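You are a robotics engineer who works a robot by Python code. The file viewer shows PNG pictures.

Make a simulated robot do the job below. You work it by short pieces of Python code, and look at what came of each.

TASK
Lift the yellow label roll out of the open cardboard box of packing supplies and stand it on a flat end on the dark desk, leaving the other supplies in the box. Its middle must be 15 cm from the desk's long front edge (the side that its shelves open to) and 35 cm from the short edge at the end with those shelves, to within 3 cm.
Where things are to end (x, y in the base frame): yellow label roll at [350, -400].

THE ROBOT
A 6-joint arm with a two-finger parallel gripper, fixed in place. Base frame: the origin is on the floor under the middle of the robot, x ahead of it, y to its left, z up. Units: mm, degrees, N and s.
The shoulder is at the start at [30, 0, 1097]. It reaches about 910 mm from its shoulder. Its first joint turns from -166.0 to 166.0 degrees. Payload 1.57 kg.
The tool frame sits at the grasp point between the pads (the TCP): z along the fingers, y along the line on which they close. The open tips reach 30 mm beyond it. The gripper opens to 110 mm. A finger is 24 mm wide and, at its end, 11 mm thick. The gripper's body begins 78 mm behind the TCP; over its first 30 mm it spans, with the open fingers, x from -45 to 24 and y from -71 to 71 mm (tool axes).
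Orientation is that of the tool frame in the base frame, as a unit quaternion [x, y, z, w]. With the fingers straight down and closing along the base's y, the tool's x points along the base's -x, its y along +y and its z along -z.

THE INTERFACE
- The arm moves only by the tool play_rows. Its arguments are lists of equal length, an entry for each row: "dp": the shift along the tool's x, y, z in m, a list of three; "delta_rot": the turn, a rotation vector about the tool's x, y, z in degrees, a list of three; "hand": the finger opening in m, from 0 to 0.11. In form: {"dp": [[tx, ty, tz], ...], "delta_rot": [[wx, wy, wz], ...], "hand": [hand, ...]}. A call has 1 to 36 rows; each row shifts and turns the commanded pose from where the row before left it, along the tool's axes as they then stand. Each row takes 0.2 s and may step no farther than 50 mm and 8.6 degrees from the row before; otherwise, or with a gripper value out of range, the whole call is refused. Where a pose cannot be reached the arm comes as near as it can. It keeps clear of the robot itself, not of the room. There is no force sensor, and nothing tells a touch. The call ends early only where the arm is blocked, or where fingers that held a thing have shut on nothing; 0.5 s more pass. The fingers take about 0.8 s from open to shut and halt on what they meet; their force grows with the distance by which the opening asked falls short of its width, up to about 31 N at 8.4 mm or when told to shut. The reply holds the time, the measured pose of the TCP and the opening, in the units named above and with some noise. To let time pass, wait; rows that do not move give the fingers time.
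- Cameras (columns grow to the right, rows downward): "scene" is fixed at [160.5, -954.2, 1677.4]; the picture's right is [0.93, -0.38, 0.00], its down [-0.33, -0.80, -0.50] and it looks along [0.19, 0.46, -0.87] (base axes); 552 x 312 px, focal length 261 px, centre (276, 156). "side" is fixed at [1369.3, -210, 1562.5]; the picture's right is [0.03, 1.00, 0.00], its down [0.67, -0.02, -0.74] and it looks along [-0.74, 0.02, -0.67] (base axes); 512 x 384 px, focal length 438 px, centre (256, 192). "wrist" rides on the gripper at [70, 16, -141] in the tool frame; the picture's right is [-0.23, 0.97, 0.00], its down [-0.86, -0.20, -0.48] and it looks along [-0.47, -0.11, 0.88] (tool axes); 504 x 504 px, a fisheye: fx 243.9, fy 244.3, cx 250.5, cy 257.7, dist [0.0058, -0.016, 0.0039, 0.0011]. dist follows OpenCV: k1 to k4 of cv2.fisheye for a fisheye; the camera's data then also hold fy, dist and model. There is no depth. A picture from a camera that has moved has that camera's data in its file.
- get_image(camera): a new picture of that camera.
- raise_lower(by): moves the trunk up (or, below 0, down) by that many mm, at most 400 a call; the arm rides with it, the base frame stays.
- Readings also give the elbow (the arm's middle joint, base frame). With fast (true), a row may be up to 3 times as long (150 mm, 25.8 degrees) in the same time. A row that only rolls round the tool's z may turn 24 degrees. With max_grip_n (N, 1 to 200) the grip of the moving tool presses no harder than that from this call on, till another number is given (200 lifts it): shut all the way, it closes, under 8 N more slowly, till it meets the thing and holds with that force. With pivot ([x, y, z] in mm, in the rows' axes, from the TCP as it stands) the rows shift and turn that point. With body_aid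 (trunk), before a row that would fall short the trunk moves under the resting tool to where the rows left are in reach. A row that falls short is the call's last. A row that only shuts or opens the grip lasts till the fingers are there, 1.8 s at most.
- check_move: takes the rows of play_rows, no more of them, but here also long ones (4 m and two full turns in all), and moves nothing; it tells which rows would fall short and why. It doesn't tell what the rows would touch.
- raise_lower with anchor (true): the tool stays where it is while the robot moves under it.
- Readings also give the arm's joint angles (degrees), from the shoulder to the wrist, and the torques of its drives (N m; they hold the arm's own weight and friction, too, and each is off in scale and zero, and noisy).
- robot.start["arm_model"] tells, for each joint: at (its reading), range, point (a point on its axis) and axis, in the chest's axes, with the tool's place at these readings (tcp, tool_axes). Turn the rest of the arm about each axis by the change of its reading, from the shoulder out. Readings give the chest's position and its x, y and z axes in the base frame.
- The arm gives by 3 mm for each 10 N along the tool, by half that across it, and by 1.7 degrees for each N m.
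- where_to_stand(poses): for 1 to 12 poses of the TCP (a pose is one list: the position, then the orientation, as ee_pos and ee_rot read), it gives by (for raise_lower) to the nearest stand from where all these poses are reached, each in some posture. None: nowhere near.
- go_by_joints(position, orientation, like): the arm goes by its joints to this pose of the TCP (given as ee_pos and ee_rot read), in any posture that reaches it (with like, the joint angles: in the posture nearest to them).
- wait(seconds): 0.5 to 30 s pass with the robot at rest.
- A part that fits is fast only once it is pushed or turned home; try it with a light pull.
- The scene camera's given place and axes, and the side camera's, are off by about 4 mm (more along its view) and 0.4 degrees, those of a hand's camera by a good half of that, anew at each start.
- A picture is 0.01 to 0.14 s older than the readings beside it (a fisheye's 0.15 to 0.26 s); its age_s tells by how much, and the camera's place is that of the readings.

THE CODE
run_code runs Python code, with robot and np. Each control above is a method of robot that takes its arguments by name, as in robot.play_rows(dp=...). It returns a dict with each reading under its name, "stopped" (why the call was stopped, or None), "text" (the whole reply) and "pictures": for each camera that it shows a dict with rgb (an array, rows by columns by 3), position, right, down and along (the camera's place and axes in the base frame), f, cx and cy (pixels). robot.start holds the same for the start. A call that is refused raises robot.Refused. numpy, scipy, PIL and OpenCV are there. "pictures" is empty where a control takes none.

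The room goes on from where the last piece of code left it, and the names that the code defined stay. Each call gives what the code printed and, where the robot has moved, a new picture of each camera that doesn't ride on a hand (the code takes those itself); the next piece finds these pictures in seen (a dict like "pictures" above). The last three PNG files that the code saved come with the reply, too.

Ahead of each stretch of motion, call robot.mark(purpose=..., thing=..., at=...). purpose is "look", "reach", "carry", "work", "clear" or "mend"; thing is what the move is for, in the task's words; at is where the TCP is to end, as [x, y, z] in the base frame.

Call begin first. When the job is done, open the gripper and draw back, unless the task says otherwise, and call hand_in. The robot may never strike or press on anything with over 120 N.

Request:
begin()

```text
The code runs in /workdir/runs/start0.
time: 0.0
ee_pos: [540.8, -19.7, 979.5]
ee_rot: [0.001, 1.0, 0.0, 0.0]
gripper_width: 109.6
joint angles: [2.2, 34.5, 0.0, 87.7, -18.6, 67.8, -20.8]
joint torques: [-0.46, -14.54, -0.5, -4.8, 0.05, 0.13, -0.22]
elbow: [254.3, -8.5, 1359.7]
trunk travel left (down, up): [-91.0, 499.0]
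chest position: [0.7, 0.3, 1097.7]
chest axes: [[1.0, -0.0004, 0.0], [0.0004, 1.0, 0.0], [0.0, 0.0, 1.0]]
at 0 s; pictures: scene, side
```

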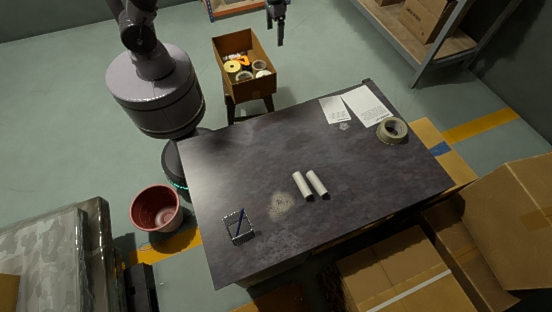

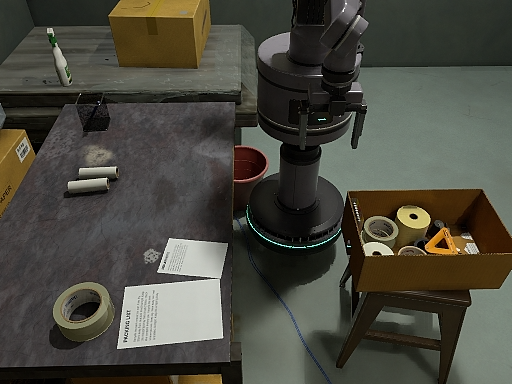

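```python
from PIL import Image
import cv2, os
print(robot.start.keys())
print(robot.start['arm_model'])
P={}
for c in ['scene','side','wrist']:
    r=robot.get_image(camera=c)
    P[c]=r['pictures'][c]
    print(c,{k:v for k,v in P[c].items() if k!='rgb'})
def save(p,name,box=None,s=3):
    im=Image.fromarray(p['rgb'] if isinstance(p,dict) else p)
    if box: im=im.crop(box)
    im=im.resize((im.width*s,im.height*s),Image.BICUBIC)
    im.save(name)
save(P['scene'],'scene.png',(200,15,300,115),9)
save(P['side'],'side.png',(330,170,512,310),6)
save(P['wrist'],'wrist.png',None,2)
```

```text
dict_keys(['stopped', 'text', 'time', 'ee_pos', 'ee_rot', 'gripper_width', 'joint angles', 'joint torques', 'elbow', 'trunk travel left (down, up)', 'chest position', 'chest axes', 'pictures', 'arm_model'])
{'at': [2.22, 34.49, 0.0, 87.72, -18.57, 67.83, -20.76], 'range': [[-164.0, 164.0], [-84.0, 118.0], [0.0, 0.0], [2.0, 147.0], [-164.0, 164.0], [-164.0, 164.0], [-172.0, 172.0]], 'point': [[30.0, 0.0, -161.9], [30.0, 0.0, 0.0], [88.3, -2.3, 84.9], [254.3, -8.7, 262.2], [359.4, -12.8, 239.1], [541.6, -19.8, 124.3], [541.6, -19.8, 54.3]], 'axis': [[0.0, 0.0, -1.0], [0.0387, 0.9993, 0.0], [0.0, 0.0, 0.0], [0.0387, 0.9993, 0.0], [0.8455, -0.0327, -0.533], [0.3078, 0.8095, -0.4999], [0.0002, 0.0002, -1.0]], 'slides': [False, False, False, False, False, False, False], 'tcp': [541.6, -19.7, -118.7], 'tool_axes': [[-1.0, 0.0009, -0.0002], [0.0009, 1.0, 0.0002], [0.0002, 0.0002, -1.0]]}
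scene {'position': array([ 160.5, -954.2, 1677.4]), 'right': array([ 0.9259, -0.3777,  0.    ]), 'down': array([-0.328 , -0.8039, -0.4962]), 'along': array([ 0.1874,  0.4594, -0.8682]), 'f': 261.4, 'cx': 276.0, 'cy': 156.0, 'age_s': 0.113}
side {'position': array([1369.3, -210. , 1562.5]), 'right': array([0.0262, 0.9997, 0.    ]), 'down': array([ 0.6733, -0.0176, -0.7392]), 'along': array([-0.7389,  0.0194, -0.6735]), 'f': 437.6, 'cx': 256.0, 'cy': 192.0, 'age_s': 0.109}
wrist {'position': array([ 471.1,   -2.7, 1119.1]), 'right': array([2.283e-01, 9.736e-01, 8.000e-04]), 'down': array([ 0.8552, -0.2008,  0.4779]), 'along': array([ 0.4654, -0.1085, -0.8784]), 'f': 243.9, 'cx': 250.5, 'cy': 257.7, 'fy': 244.3, 'dist': array([ 0.0058, -0.016 ,  0.0039,  0.0011]), 'model': 'fisheye', 'age_s': 0.212}
at 0 s; pictures: scene.png, side.png, wrist.png
```

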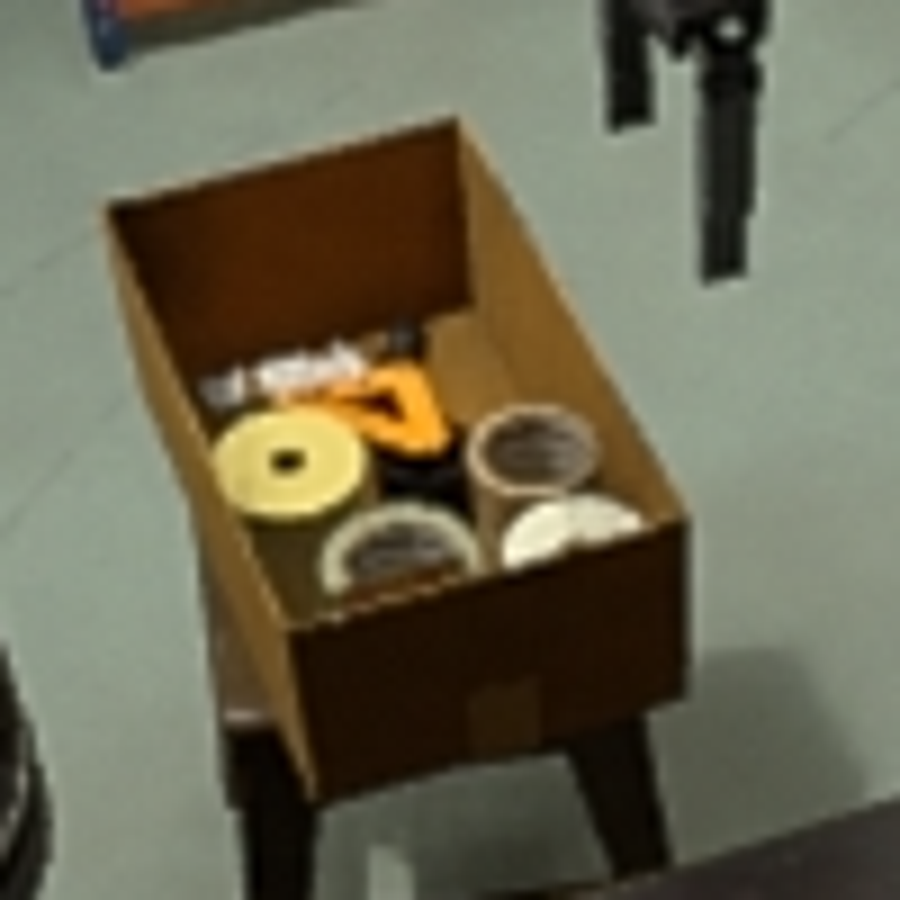

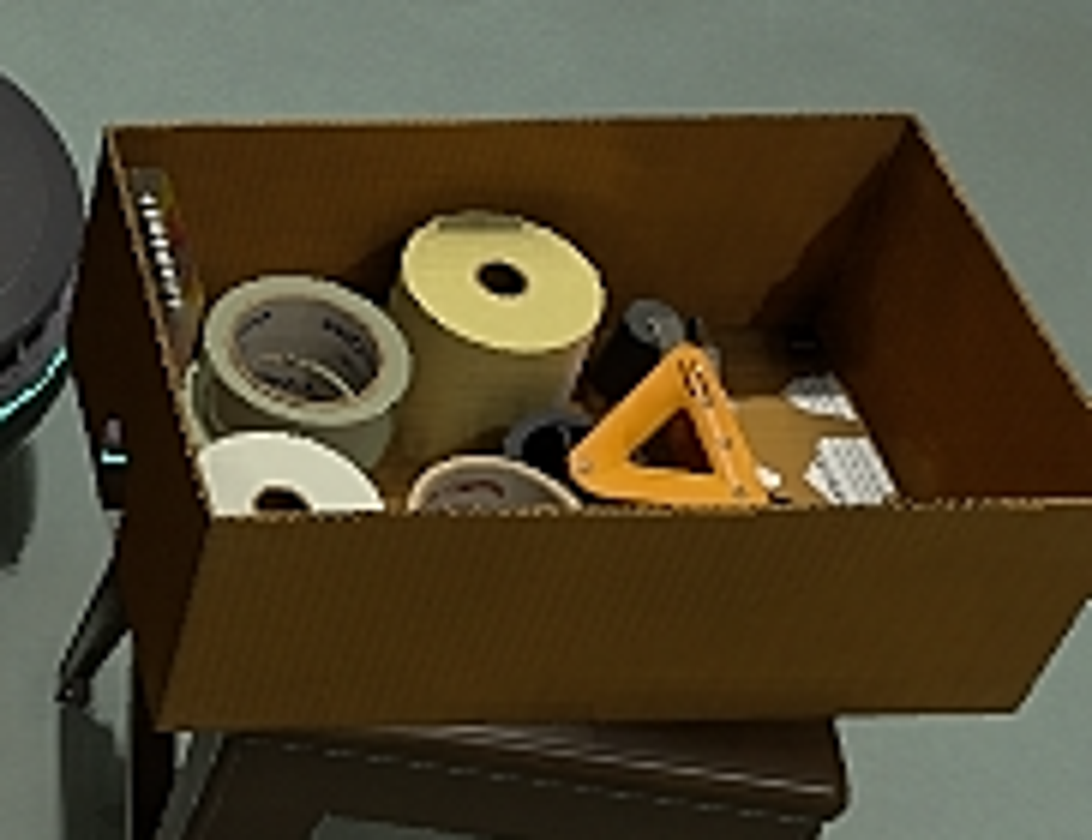

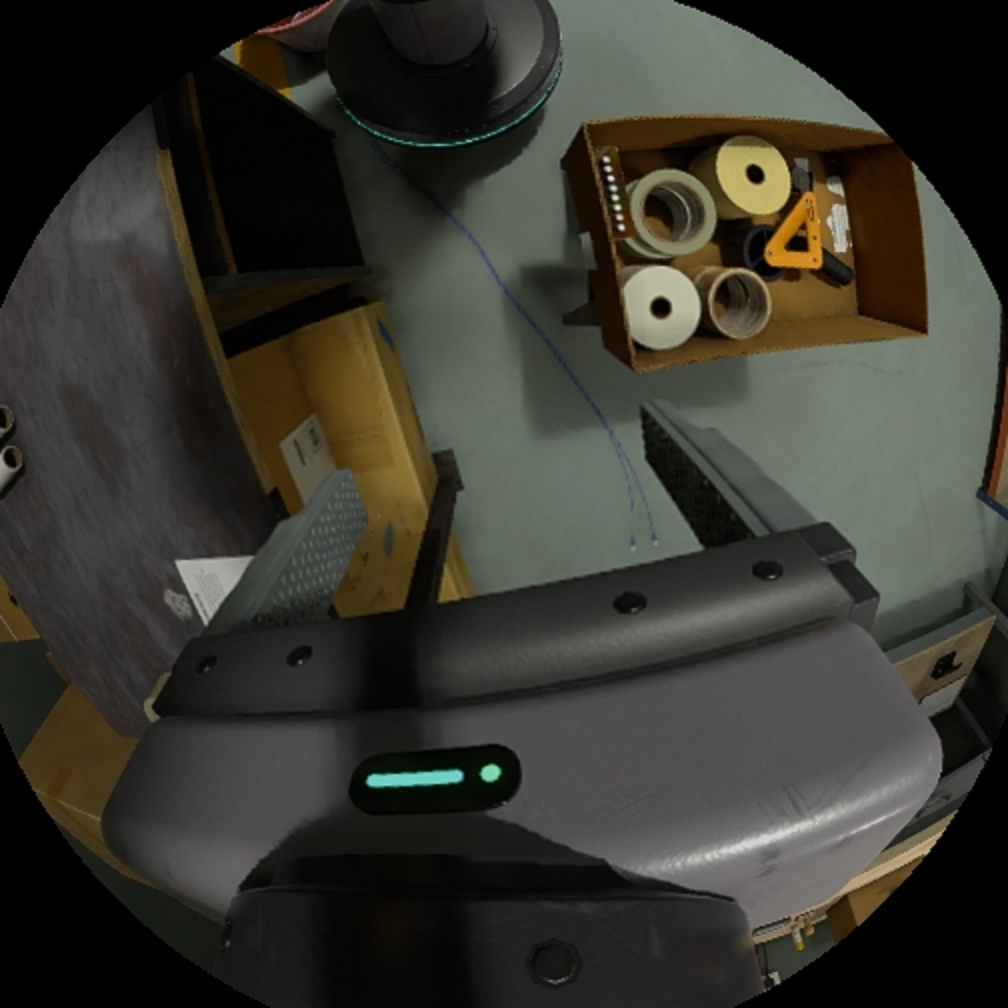

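```python
def grab(c,n=6):
    ps=[robot.get_image(camera=c)['pictures'][c] for i in range(n)]
    p=dict(ps[-1]); p['rgb']=np.mean([q['rgb'] for q in ps],axis=0).round().astype(np.uint8)
    for k in ['position','right','down','along']: p[k]=np.mean([q[k] for q in ps],axis=0)
    return p
for c in P: P[c]=grab(c)
def ray(p,u,v):
    if p.get('model')=='fisheye':
        K=np.array([[p['f'],0,p['cx']],[0,p['fy'],p['cy']],[0,0,1]])
        xd=(u-p['cx'])/p['f']; yd=(v-p['cy'])/p['fy']; td=np.hypot(xd,yd); t=td; k=p['dist']
        for i in range(20): t=td/(1+k[0]*t**2+k[1]*t**4+k[2]*t**6+k[3]*t**8)
        d=np.sin(t)*(xd*p['right']+yd*p['down'])/max(td,1e-9)+np.cos(t)*p['along']
    else:
        d=(u-p['cx'])/p['f']*p['right']+(v-p['cy'])/p['f']*p['down']+p['along']
    return np.array(p['position']),d/np.linalg.norm(d)
def proj(p,X):
    d=np.array(X,float)-p['position']; x=d@p['right'];y=d@p['down'];z=d@p['along']
    if p.get('model')=='fisheye':
        r=np.hypot(x,y);t=np.arctan2(r,z);k=p['dist'];td=t*(1+k[0]*t**2+k[1]*t**4+k[2]*t**6+k[3]*t**8)
        return np.stack([p['cx']+p['f']*td*x/r,p['cy']+p['fy']*td*y/r],-1)
    return np.stack([p['cx']+p['f']*x/z,p['cy']+p['f']*y/z],-1)
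def tri(*obs):
    A=np.zeros((3,3));b=np.zeros(3)
    for p,u,v in obs:
        o,d=ray(p,u,v);M=np.eye(3)-np.outer(d,d);A+=M;b+=M@o
    X=np.linalg.solve(A,b)
    return X.round(1),[ (proj(p,X)-[u,v]).round(1).tolist() for p,u,v in obs]
def onz(p,u,v,z):
    o,d=ray(p,u,v);return (o+d*(z-o[2])/d[2])
def gam(a,g=0.6): return (255*(a/255.)**g).astype(np.uint8)
save(gam(P['wrist']['rgb']),'wrist.png',(270,45,480,195),6)
save(gam(P['scene']['rgb']),'scene.png',(150,50,480,312),4)
save(gam(P['side']['rgb']),'side.png',(0,80,300,384),4)
# hole of yellow roll
sc=lambda x,y:(P['scene'],200+x/9-.5,15+y/9-.5)
si=lambda x,y:(P['side'],330+x/6-.5,170+y/6-.5)
wr=lambda x,y:(P['wrist'],x/2-.5,y/2-.5)
print('yellow',tri(sc(289,460),si(503,278),wr(754,175)))
print('box',tri(sc(288,628),si(108,130),wr(583,124)))
print('box',tri(sc(105,207),si(912,114),wr(902,143)))
print('box',tri(sc(688,518),si(211,517),wr(636,371)))
print('box',tri(sc(459,118),wr(927,335)))
print('white',tri(sc(577,545),si(281,500),wr(660,307)))
```

```text
yellow (array([391.5, 323.6, 559.8]), [[0.5, 0.8], [0.5, -1.0], [1.1, 0.1]])
box (array([333.8, 112.8, 621.1]), [[0.5, 0.8], [0.5, -1.3], [1.1, 0.6]])
box (array([336.3, 544.9, 619.4]), [[0.5, 0.9], [-0.2, -0.1], [2.0, -0.4]])
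box (array([598.8, 113.6, 617.8]), [[0.5, 0.5], [0.9, -0.9], [0.2, -0.2]])
box (array([593.2, 533.7, 633.8]), [[0.3, 0.1], [0.3, -0.5]])
white (array([543. , 168.9, 563.9]), [[0.6, 0.9], [0.8, -1.4], [1.1, 0.3]])
at 0 s; pictures: wrist.png, scene.png, side.png
```

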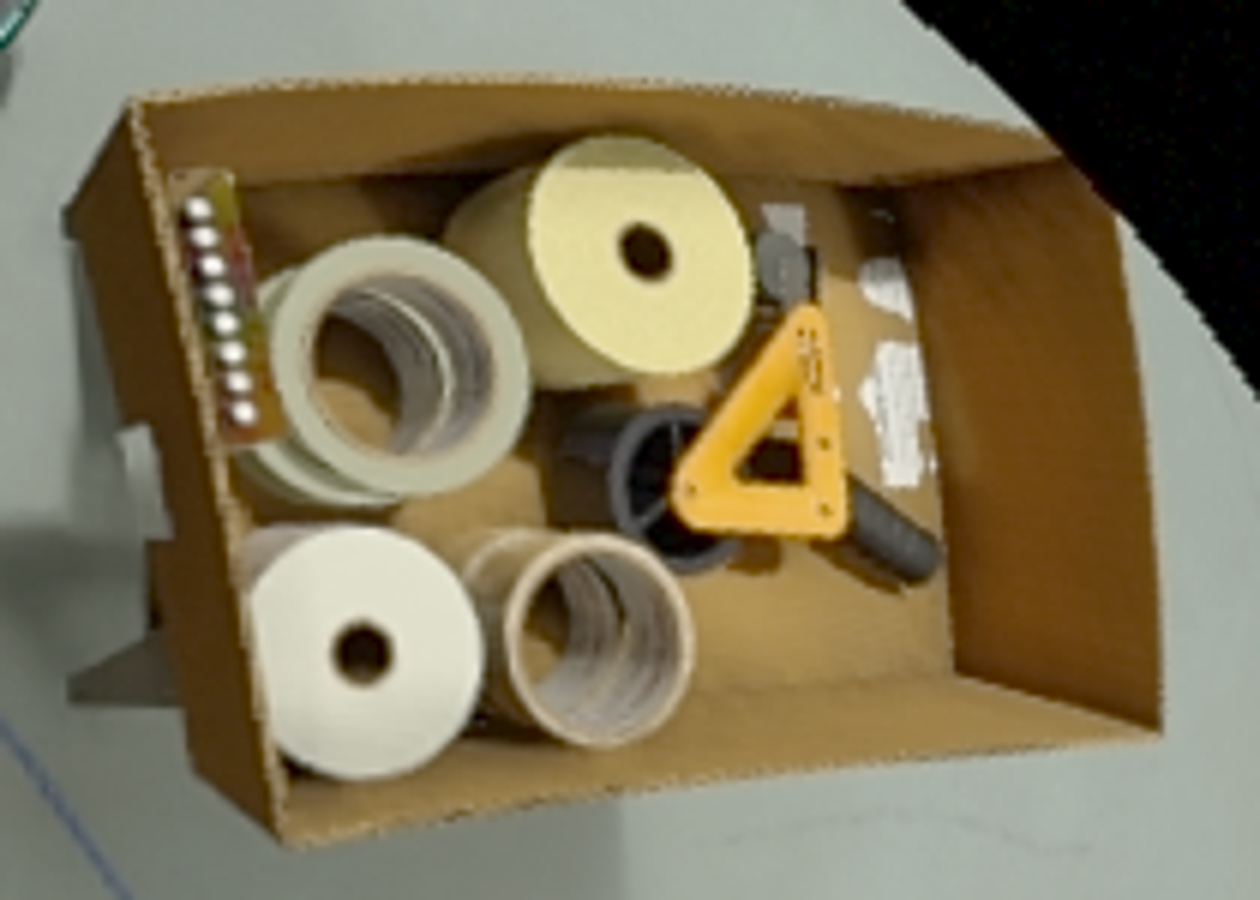

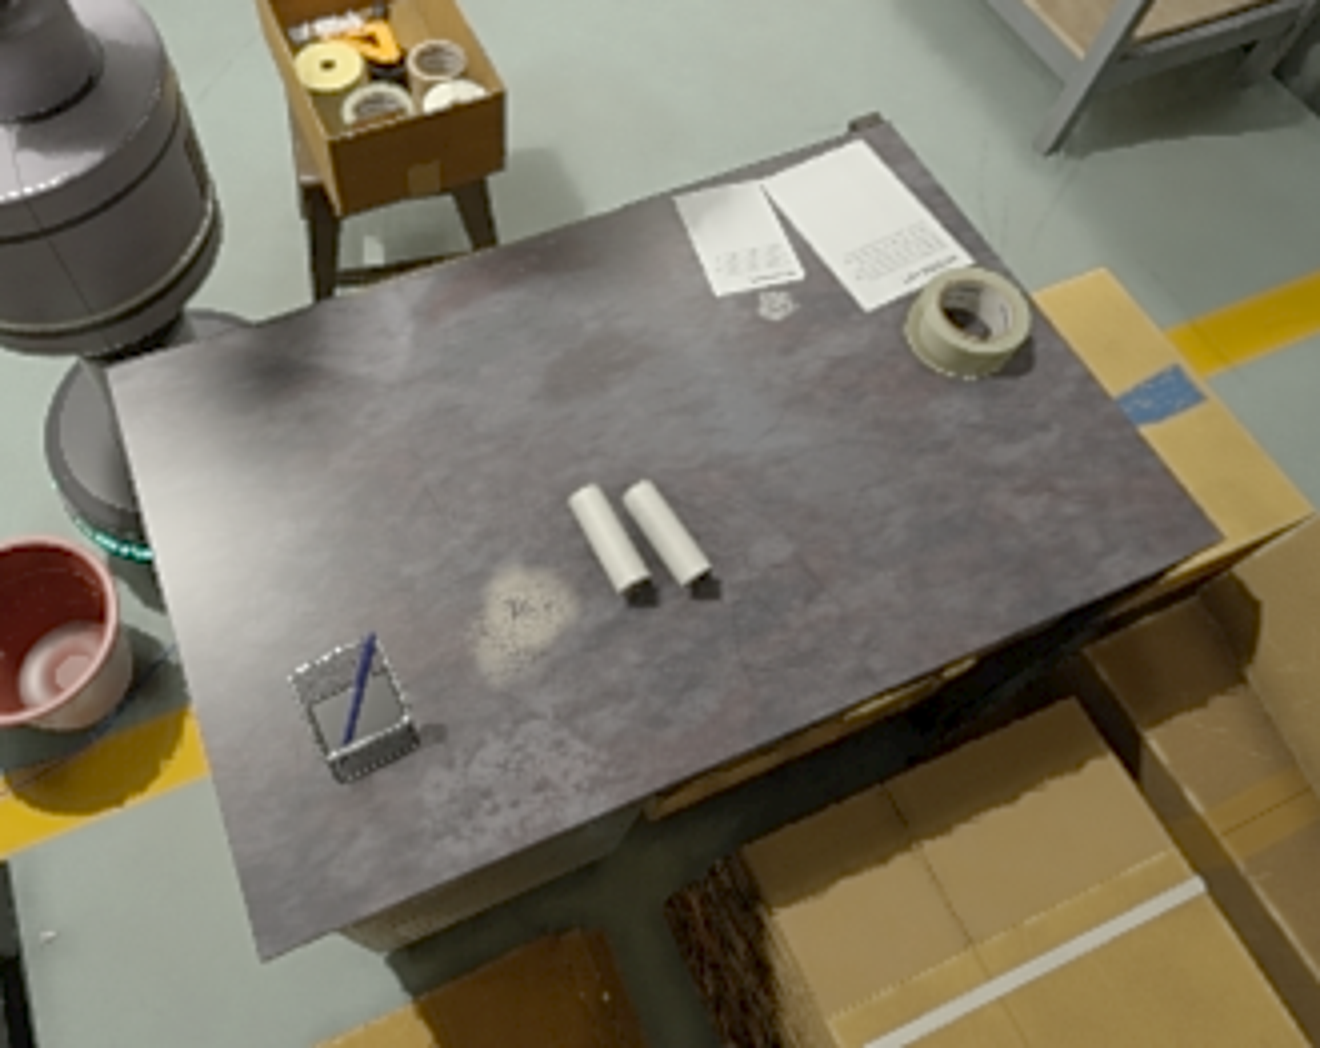

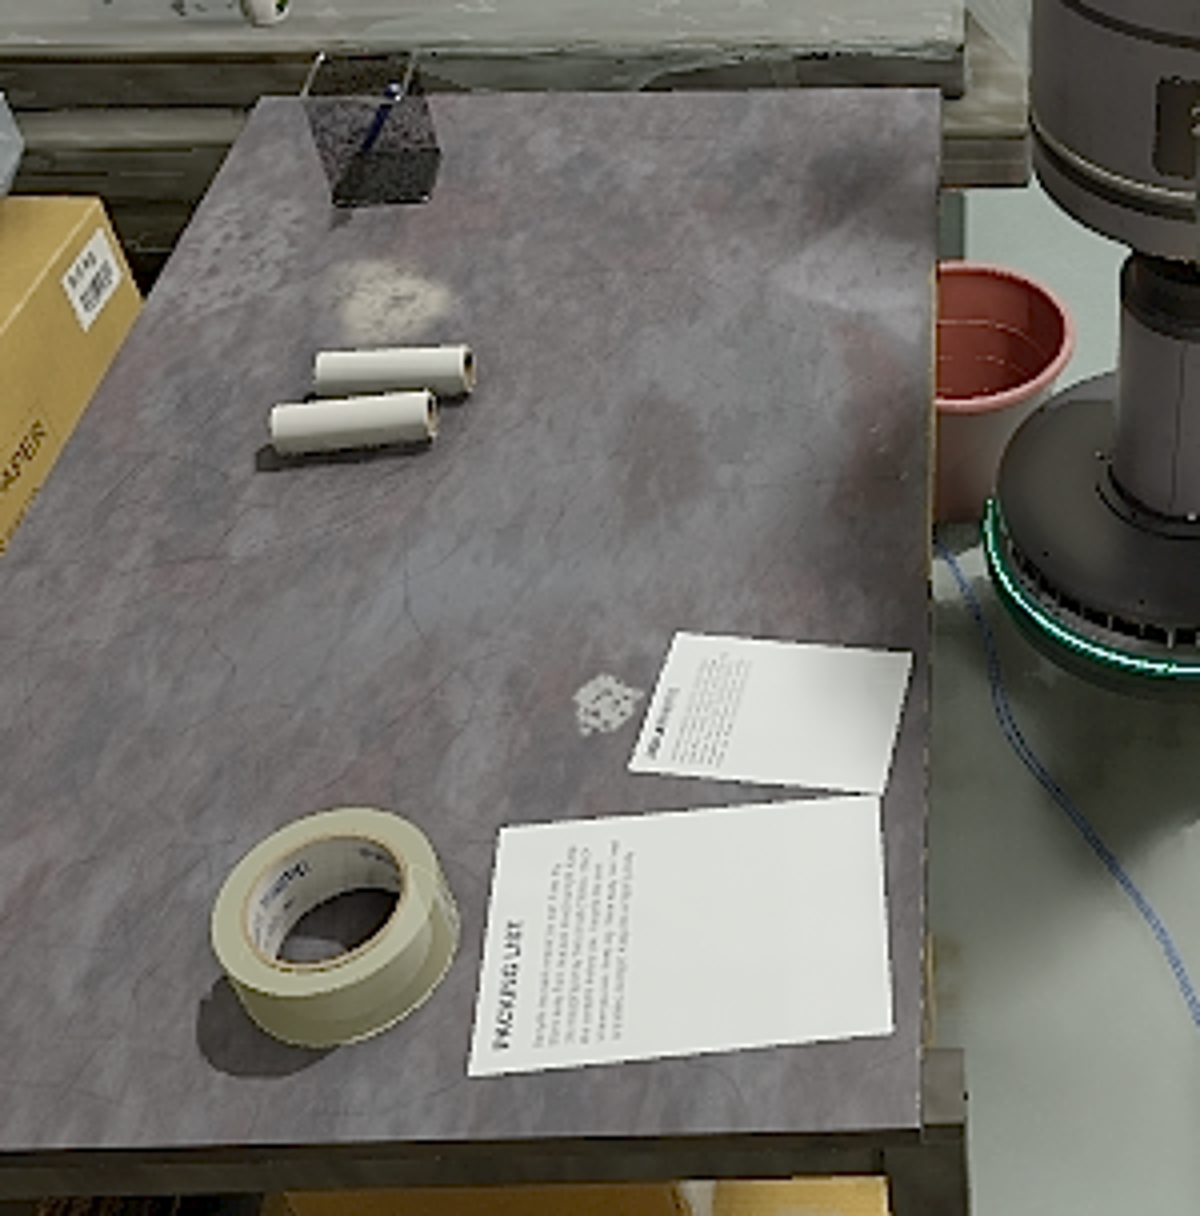

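```python
sc2=lambda x,y:(P['scene'],150+x/4-.5,50+y/4-.5)
si2=lambda x,y:(P['side'],x/4-.5,80+y/4-.5)
wr2=lambda x,y:(P['wrist'],270+x/6-.5,45+y/6-.5)
print('desk',tri(sc2(106,368),si2(939,88)))
print('desk',tri(sc2(262,961),si2(261,98)))
print('desk',tri(sc2(886,121),si2(921,1127)))
print('paper',tri(sc2(673,196),si2(912,653),wr(176,560)))
print('paper',tri(sc2(718,297),si2(677,632)))
print('paper',tri(sc2(804,277),si2(628,770)))
print('paper',tri(sc2(866,312),si2(500,828)))
print('paper',tri(sc2(862,140),si2(893,1031)))
print('boxbot',tri(sc(316,805),wr2(62,215)), tri(sc(686,697),si(160,728),wr2(192,768)), tri(sc(472,305),wr2(955,672)))
print('orange',tri(si(585,466),wr2(692,490),sc(436,440)),tri(si(738,490),wr2(825,511)),tri(si(724,443),wr2(823,442)))
print('roller',tri(si(655,325),wr2(783,268)))
print('tape',tri(si(308,350),wr2(400,366),sc(402,565)))
def ortho(p,z,x0,x1,y0,y1,s=4):
    xs=np.arange(x0,x1,1/s);ys=np.arange(y0,y1,1/s)
    X,Y=np.meshgrid(xs,ys,indexing='ij')
    uv=proj(p,np.stack([X,Y,np.full_like(X,z)],-1)).astype(np.float32)
    im=cv2.remap(gam(p['rgb'],.7),uv[...,0],uv[...,1],cv2.INTER_CUBIC)
    for x in range(int(np.ceil(x0/20))*20,x1,20):
        cv2.putText(im,str(x),(0,int((x-x0)*s)+4),0,.4,(0,255,255),1)
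        for y in range(int(np.ceil(y0/20))*20,y1,20):
            cv2.circle(im,(int((y-y0)*s),int((x-x0)*s)),1,(0,255,255),-1)
    for y in range(int(np.ceil(y0/20))*20,y1,20):
        cv2.putText(im,str(y),(int((y-y0)*s)-10,10),0,.4,(0,255,255),1)
    return im
for c in P: Image.fromarray(ortho(P[c],560,300,520,200,460)).save('o_'+c+'.png')
```

```text
desk (array([-3.000e-01, -2.483e+02,  7.555e+02]), [[0.8, 0.8], [0.9, -0.9]])
desk (array([ 8.000e-01, -8.454e+02,  7.535e+02]), [[0.9, 0.8], [1.0, -0.5]])
desk (array([ 958.2, -245.3,  748.2]), [[1.0, 0.7], [2.6, -1.8]])
paper (array([ 636.9, -291.4,  791.8]), [[1.2, 1.4], [-13.1, -18.5], [28.9, 2.1]])
paper (array([ 638.5, -404.1,  751.4]), [[0.5, 0.4], [1.1, -0.7]])
paper (array([ 741.5, -417.5,  750.6]), [[1.0, 0.7], [2.2, -1.3]])
paper (array([ 780.1, -483.7,  750.2]), [[1.0, 0.6], [2.1, -1.1]])
paper (array([ 910.4, -262. ,  751.7]), [[0.6, 0.5], [1.6, -1.1]])
boxbot (array([332.7, 107.5, 470.1]), [[1.1, 0.2], [0.6, -2.4]]) (array([598.5, 114.5, 454.1]), [[0.6, 0.8], [0.5, -1.3], [1.1, 0.2]]) (array([588.7, 526.6, 484.8]), [[0.4, 0.0], [0.2, -0.7]])
orange (array([496.5, 343.6, 528. ]), [[0.7, -1.0], [0.2, 1.6], [-0.2, 0.6]]) (array([504.9, 424.5, 512.6]), [[0.6, -0.2], [-0.6, 0.0]]) (array([472.2, 429.1, 511.7]), [[0.6, -0.2], [-0.6, 0.1]])
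roller (array([389.6, 419.5, 515.3]), [[0.6, -0.3], [-0.7, 0.1]])
tape (array([432.9, 210.1, 551.1]), [[0.5, -1.1], [1.0, 0.2], [0.5, 0.7]])
at 0 s; pictures: o_scene.png, o_side.png, o_wrist.png
```

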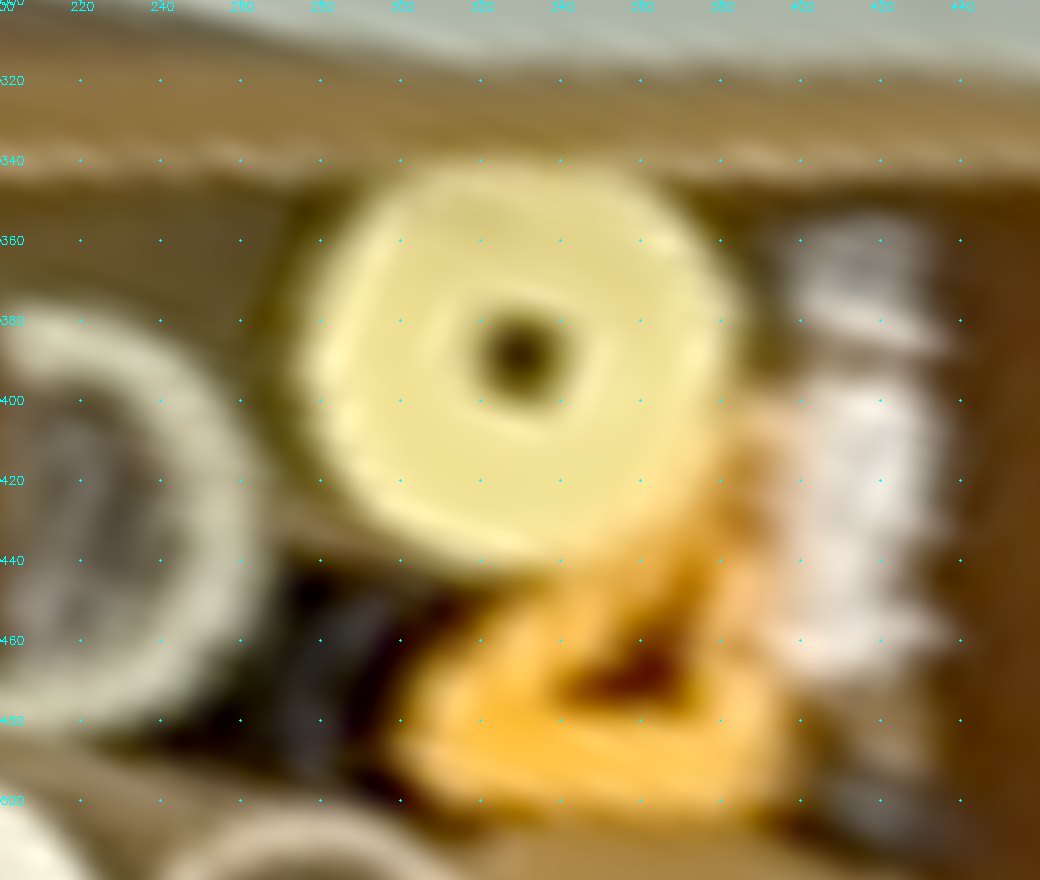

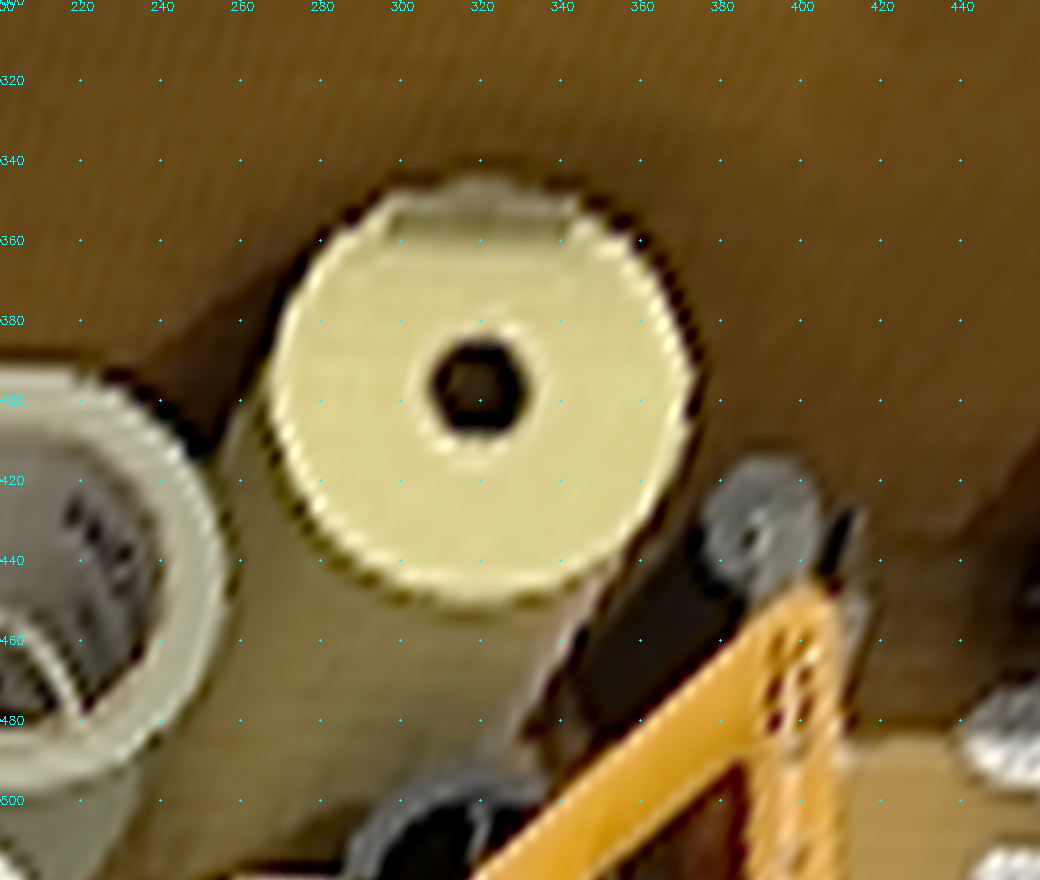

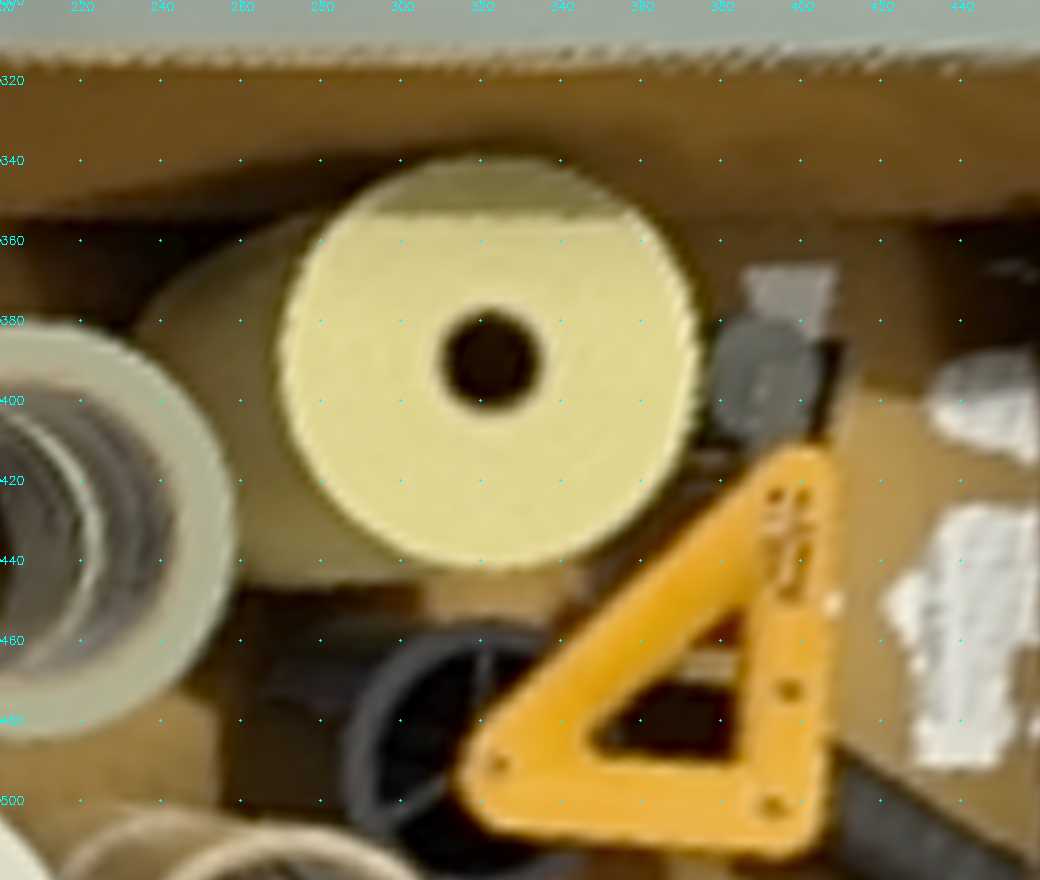

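```python
from scipy.spatial.transform import Rotation as Rot, Slerp
save(gam(P['side']['rgb']),'side.png',(280,40,380,160),9)
save(gam(P['wrist']['rgb'],.7),'wrist.png',(80,170,440,340),4)
r=robot.get_image(camera='wrist'); print(r['text'])
def Rz(yaw): return Rot.from_euler('z',yaw,degrees=True)*Rot.from_quat([0,1,0,0])
def rows(p0,R0,ps,Rs,hand):
    dp=[];dr=[];p=np.array(p0,float);R=R0
    for q,S in zip(ps,Rs):
        dp.append((R.inv().apply(np.array(q)-p)/1000).tolist()); dr.append((R.inv()*S).as_rotvec(degrees=True).tolist()); p=np.array(q,float);R=S
    return dict(dp=dp,delta_rot=dr,hand=list(hand) if np.ndim(hand) else [hand]*len(dp))
def bez(cp,n,ease=True):
    cp=np.array(cp,float); t=np.linspace(0,1,1000); from math import comb
    m=len(cp)-1; C=sum(comb(m,i)*((1-t)**(m-i)*t**i)[:,None]*cp[i] for i in range(m+1))
    L=np.r_[0,np.cumsum(np.linalg.norm(np.diff(C,axis=0),axis=1))]
    k=np.arange(n)+.5; v=np.minimum(1,np.minimum(k,n-k)/3.) if ease else np.ones(n); s=np.cumsum(v)/v.sum()
    return np.stack([np.interp(s*L[-1],L,C[:,j]) for j in range(3)],1),s
YAW=-17
print(Rz(YAW).as_matrix().round(2))
print(robot.where_to_stand(poses=[[390,323,543]+Rz(YAW).as_quat().tolist(),[390,323,800]+Rz(YAW).as_quat().tolist(),[400,0,900]+Rz(YAW).as_quat().tolist(),[350,-400,835]+Rz(YAW).as_quat().tolist()])['text'])
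p0=np.array(robot.start['ee_pos']);R0=Rot.from_quat(robot.start['ee_rot'])
ps,s=bez([p0,[470,170,900],[390,323,800],[390,323,635]],15)
sl=Slerp([0,1],Rot.concatenate([R0,Rz(YAW)]))
Rs=[sl(min(1,x)) for x in s]
rw=rows(p0,R0,list(ps)+[[390,323,540]],Rs+[Rz(YAW)],.11)
print(np.linalg.norm(rw['dp'],axis=1).round(3))
print(robot.check_move(**rw)['text'])
```

```text
taken
[[-0.96  0.29  0.  ]
 [ 0.29  0.96  0.  ]
 [ 0.    0.   -1.  ]]
by: 0.0
[0.008 0.023 0.038 0.045 0.045 0.045 0.045 0.045 0.045 0.045 0.045 0.045
 0.037 0.023 0.008 0.095]
every row is in reach
at 0 s; pictures: scene, side, side.png, wrist.png
```

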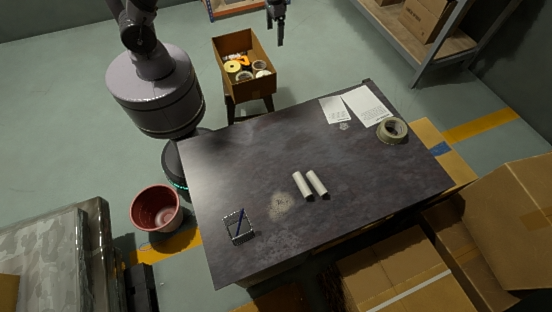

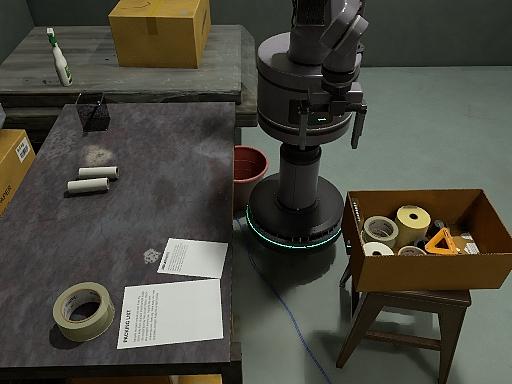

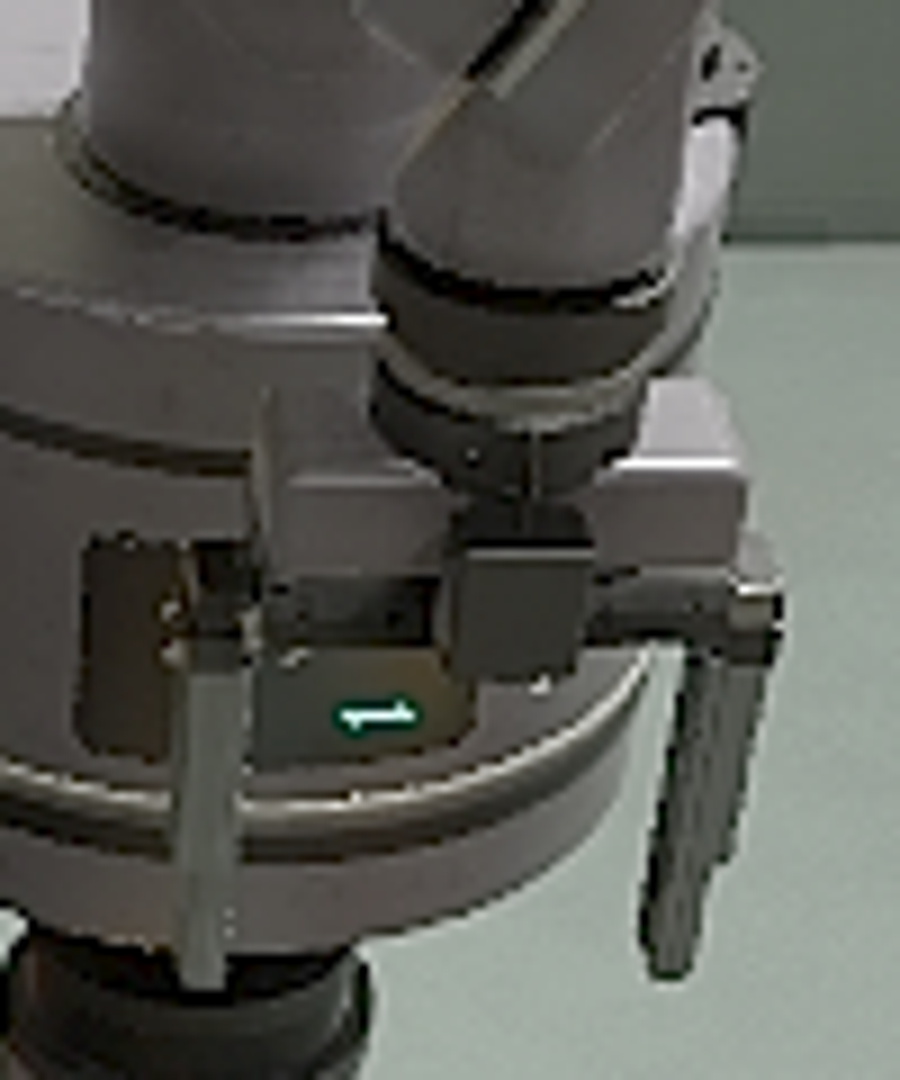

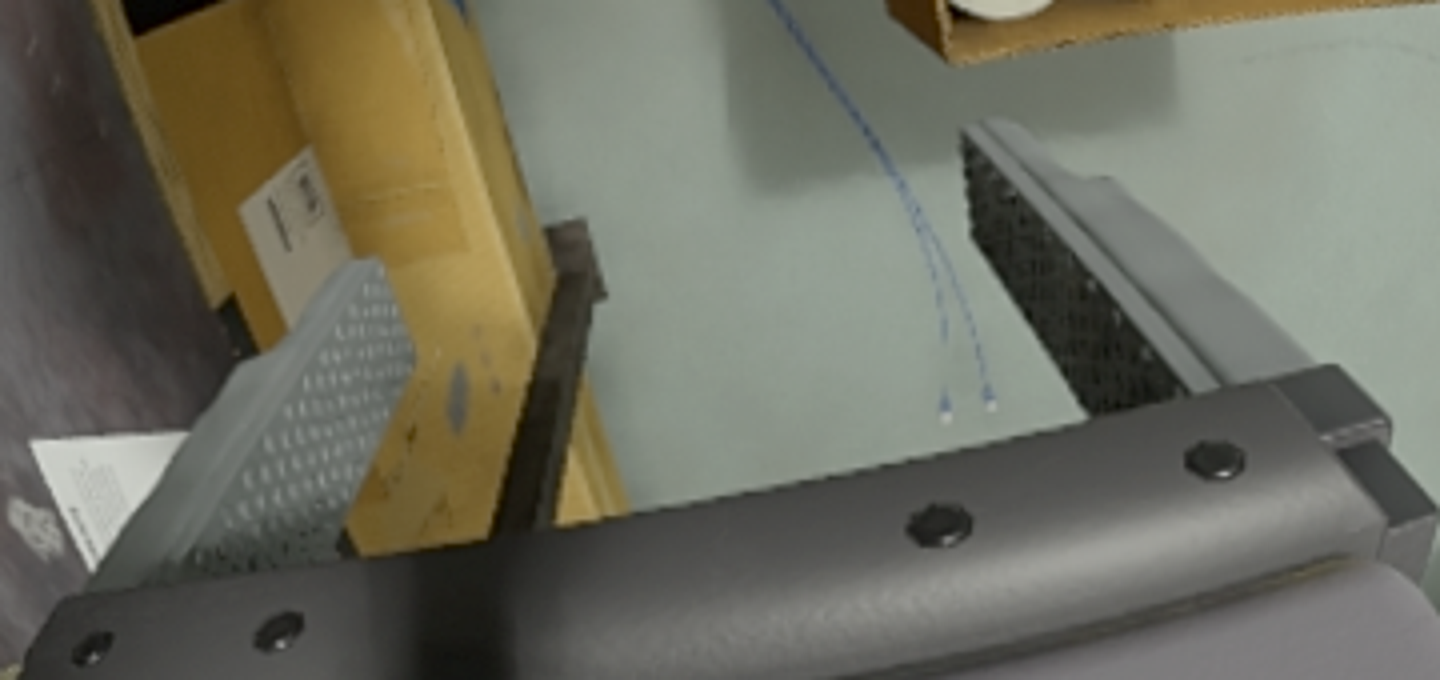

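```python
def tool_on_z(p,u,v,pos,R,z):
    o,d=ray(p,u,v);o=R.inv().apply(o-pos);d=R.inv().apply(d);return o+d*(z-o[2])/d[2]
for x,y in [(381,258),(416,360),(962,130),(971,236)]:
    print(tool_on_z(P['wrist'],80+x/4-.5,170+y/4-.5,p0,R0,30).round(1))
ps,s=bez([p0,[470,170,900],[390,323,800],[390,323,615]],15)
Rs=[sl(min(1,x*1.15)) for x in s]
rw=rows(p0,R0,ps,Rs,.11)
robot.mark(purpose='reach',thing='yellow label roll',at=[390,323,615])
r=robot.play_rows(**rw); print(r['text'])
cmd_p=ps[-1].copy(); cmd_R=Rs[-1]
W1=grab('wrist',8)
save(gam(W1['rgb'],.8),'wrist.png',None,2)
Image.fromarray(ortho(W1,560,300,520,200,460)).save('o_wrist.png')
```

```text
[ 13.6 -56.5  30. ]
[ -9.4 -57.5  30. ]
[13.5 56.2 30. ]
[-7.8 55.5 30. ]
time: 3.4
ee_pos: [390.2, 322.5, 614.7]
ee_rot: [0.148, 0.989, 0.001, 0.001]
gripper_width: 109.6
joint angles: [-42.0, 76.4, 0.0, 83.8, -6.1, 23.0, 53.5]
joint torques: [-0.15, -17.46, -0.99, -1.02, 0.12, 0.14, -0.26]
elbow: [282.9, 227.5, 1141.4]
joints allow a turn about the tool's z of: [120.0, -220.0]
trunk travel left (down, up): [-91.0, 499.0]
chest position: [0.8, 0.3, 1097.7]
chest axes: [[1.0, 0.0, -0.0001], [0.0, 1.0, 0.0], [0.0001, 0.0, 1.0]]
at 3 s; pictures: scene, side, wrist.png, o_wrist.png
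```

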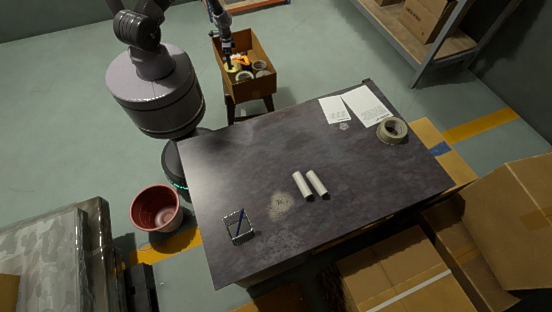

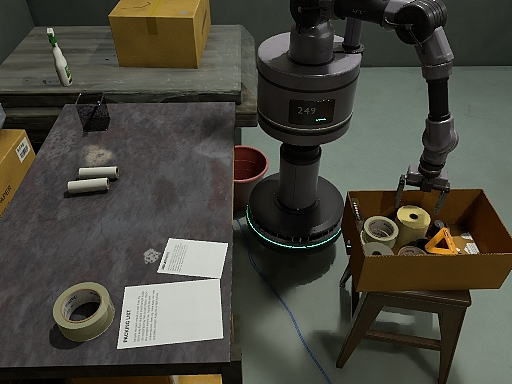

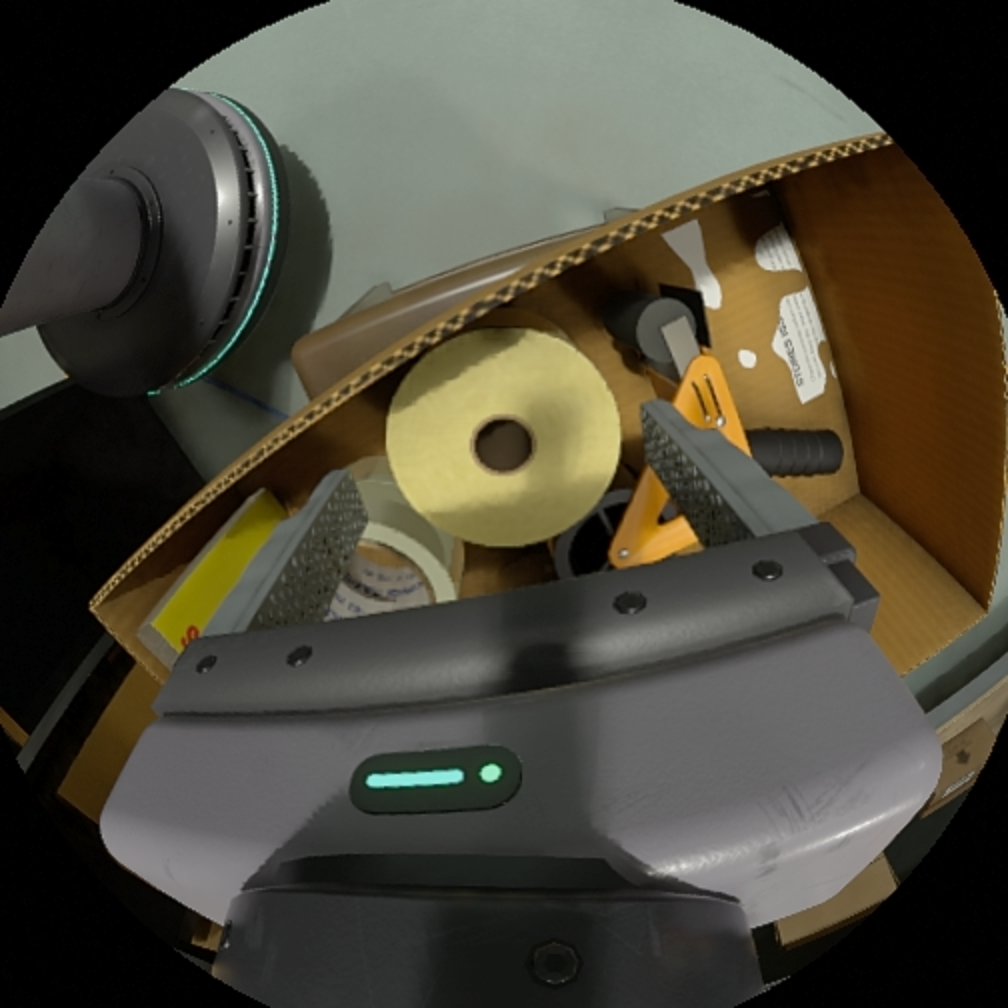

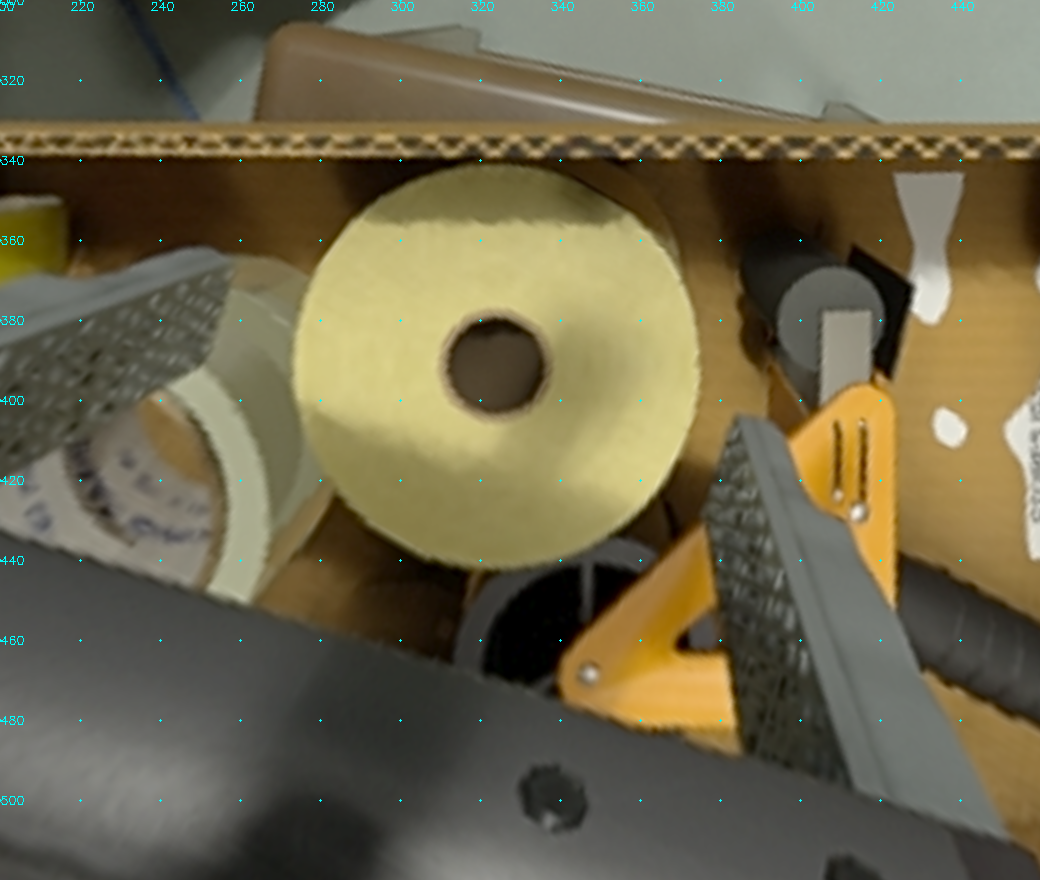

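```python
w1=lambda x,y:(W1,x/2-.5,y/2-.5)
c,e=tri(w1(503.5,445),wr2(646,252));print('hole',c,e)
print('hole3',tri(w1(503.5,445),wr2(646,252),si(503,278),sc(289,460)))
print('orange screw',tri(w1(624,553),wr2(692,490)))
print('roller',tri(w1(666,330),wr2(783,268)))
print('floor mark',tri(w1(803,404),wr2(885,487)),tri(w1(696,221),wr2(805,206)),tri(w1(860,494),wr2(955,672)))
# outline fit
from scipy.ndimage import map_coordinates
def fitcirc(p,z,c0,r0,dr=7):
    a=p['rgb'].astype(float); g=a[...,0]+a[...,1]
    pts=[]
    for t in np.radians(np.arange(0,360,5)):
        rs=np.arange(r0-dr,r0+dr,.1); X=np.stack([c0[0]+rs*np.cos(t),c0[1]+rs*np.sin(t),np.full_like(rs,z)],1)
        uv=proj(p,X); v=map_coordinates(g,[uv[:,1],uv[:,0]],order=3); d=np.gradient(v); i=d.argmin(); pts.append(X[i,:2])
    pts=np.array(pts)
    from scipy.optimize import least_squares
    s=least_squares(lambda q:np.linalg.norm(pts-q[:2],axis=1)-q[2],[*c0[:2],r0],loss='cauchy',f_scale=.4)
    return s.x.round(2),np.median(abs(s.fun)).round(2)
for z in [554,557,560]:
    print(z,fitcirc(W1,z,c,51),fitcirc(P['wrist'],z,c,51))
print(cmd_R.inv().apply(c-cmd_p))
rs=[robot.get_image(camera='side') for i in range(2)]
print(rs[0].keys())
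save(gam(grab('side')['rgb'],.7),'side.png',(360,150,480,270),8)
```

```text
hole [390.5 323.6 559.4] [[-0.9, -0.5], [0.2, 0.2]]
hole3 (array([391. , 324.2, 559.9]), [[0.2, -0.1], [0.6, 0.4], [0.6, -1.1], [0.4, 0.8]])
orange screw (array([492.4, 345.1, 525.9]), [[-0.2, -0.1], [0.0, 0.0]])
roller (array([389.8, 416.9, 522. ]), [[0.4, 0.2], [-0.1, -0.1]])
floor mark (array([495.9, 507. , 460.3]), [[-0.7, -0.2], [0.3, 0.1]]) (array([350.3, 475.9, 470.9]), [[-0.7, -0.3], [0.2, 0.2]]) (array([594.7, 542.3, 464.2]), [[0.1, -0.0], [-0.1, -0.0]])
554 (array([393.39, 322.88,  52.23]), np.float64(0.19)) (array([389.42, 325.87,  52.56]), np.float64(0.27))
557 (array([392.42, 323.47,  51.44]), np.float64(0.17)) (array([389.96, 324.04,  52.19]), np.float64(0.31))
560 (array([391.39, 323.97,  50.7 ]), np.float64(0.2)) (array([390.37, 322.36,  51.92]), np.float64(0.31))
[-0.30272936  0.71996871 55.6       ]
dict_keys(['stopped', 'text', 'taken', 'pictures'])
at 3 s; pictures: side.png
```

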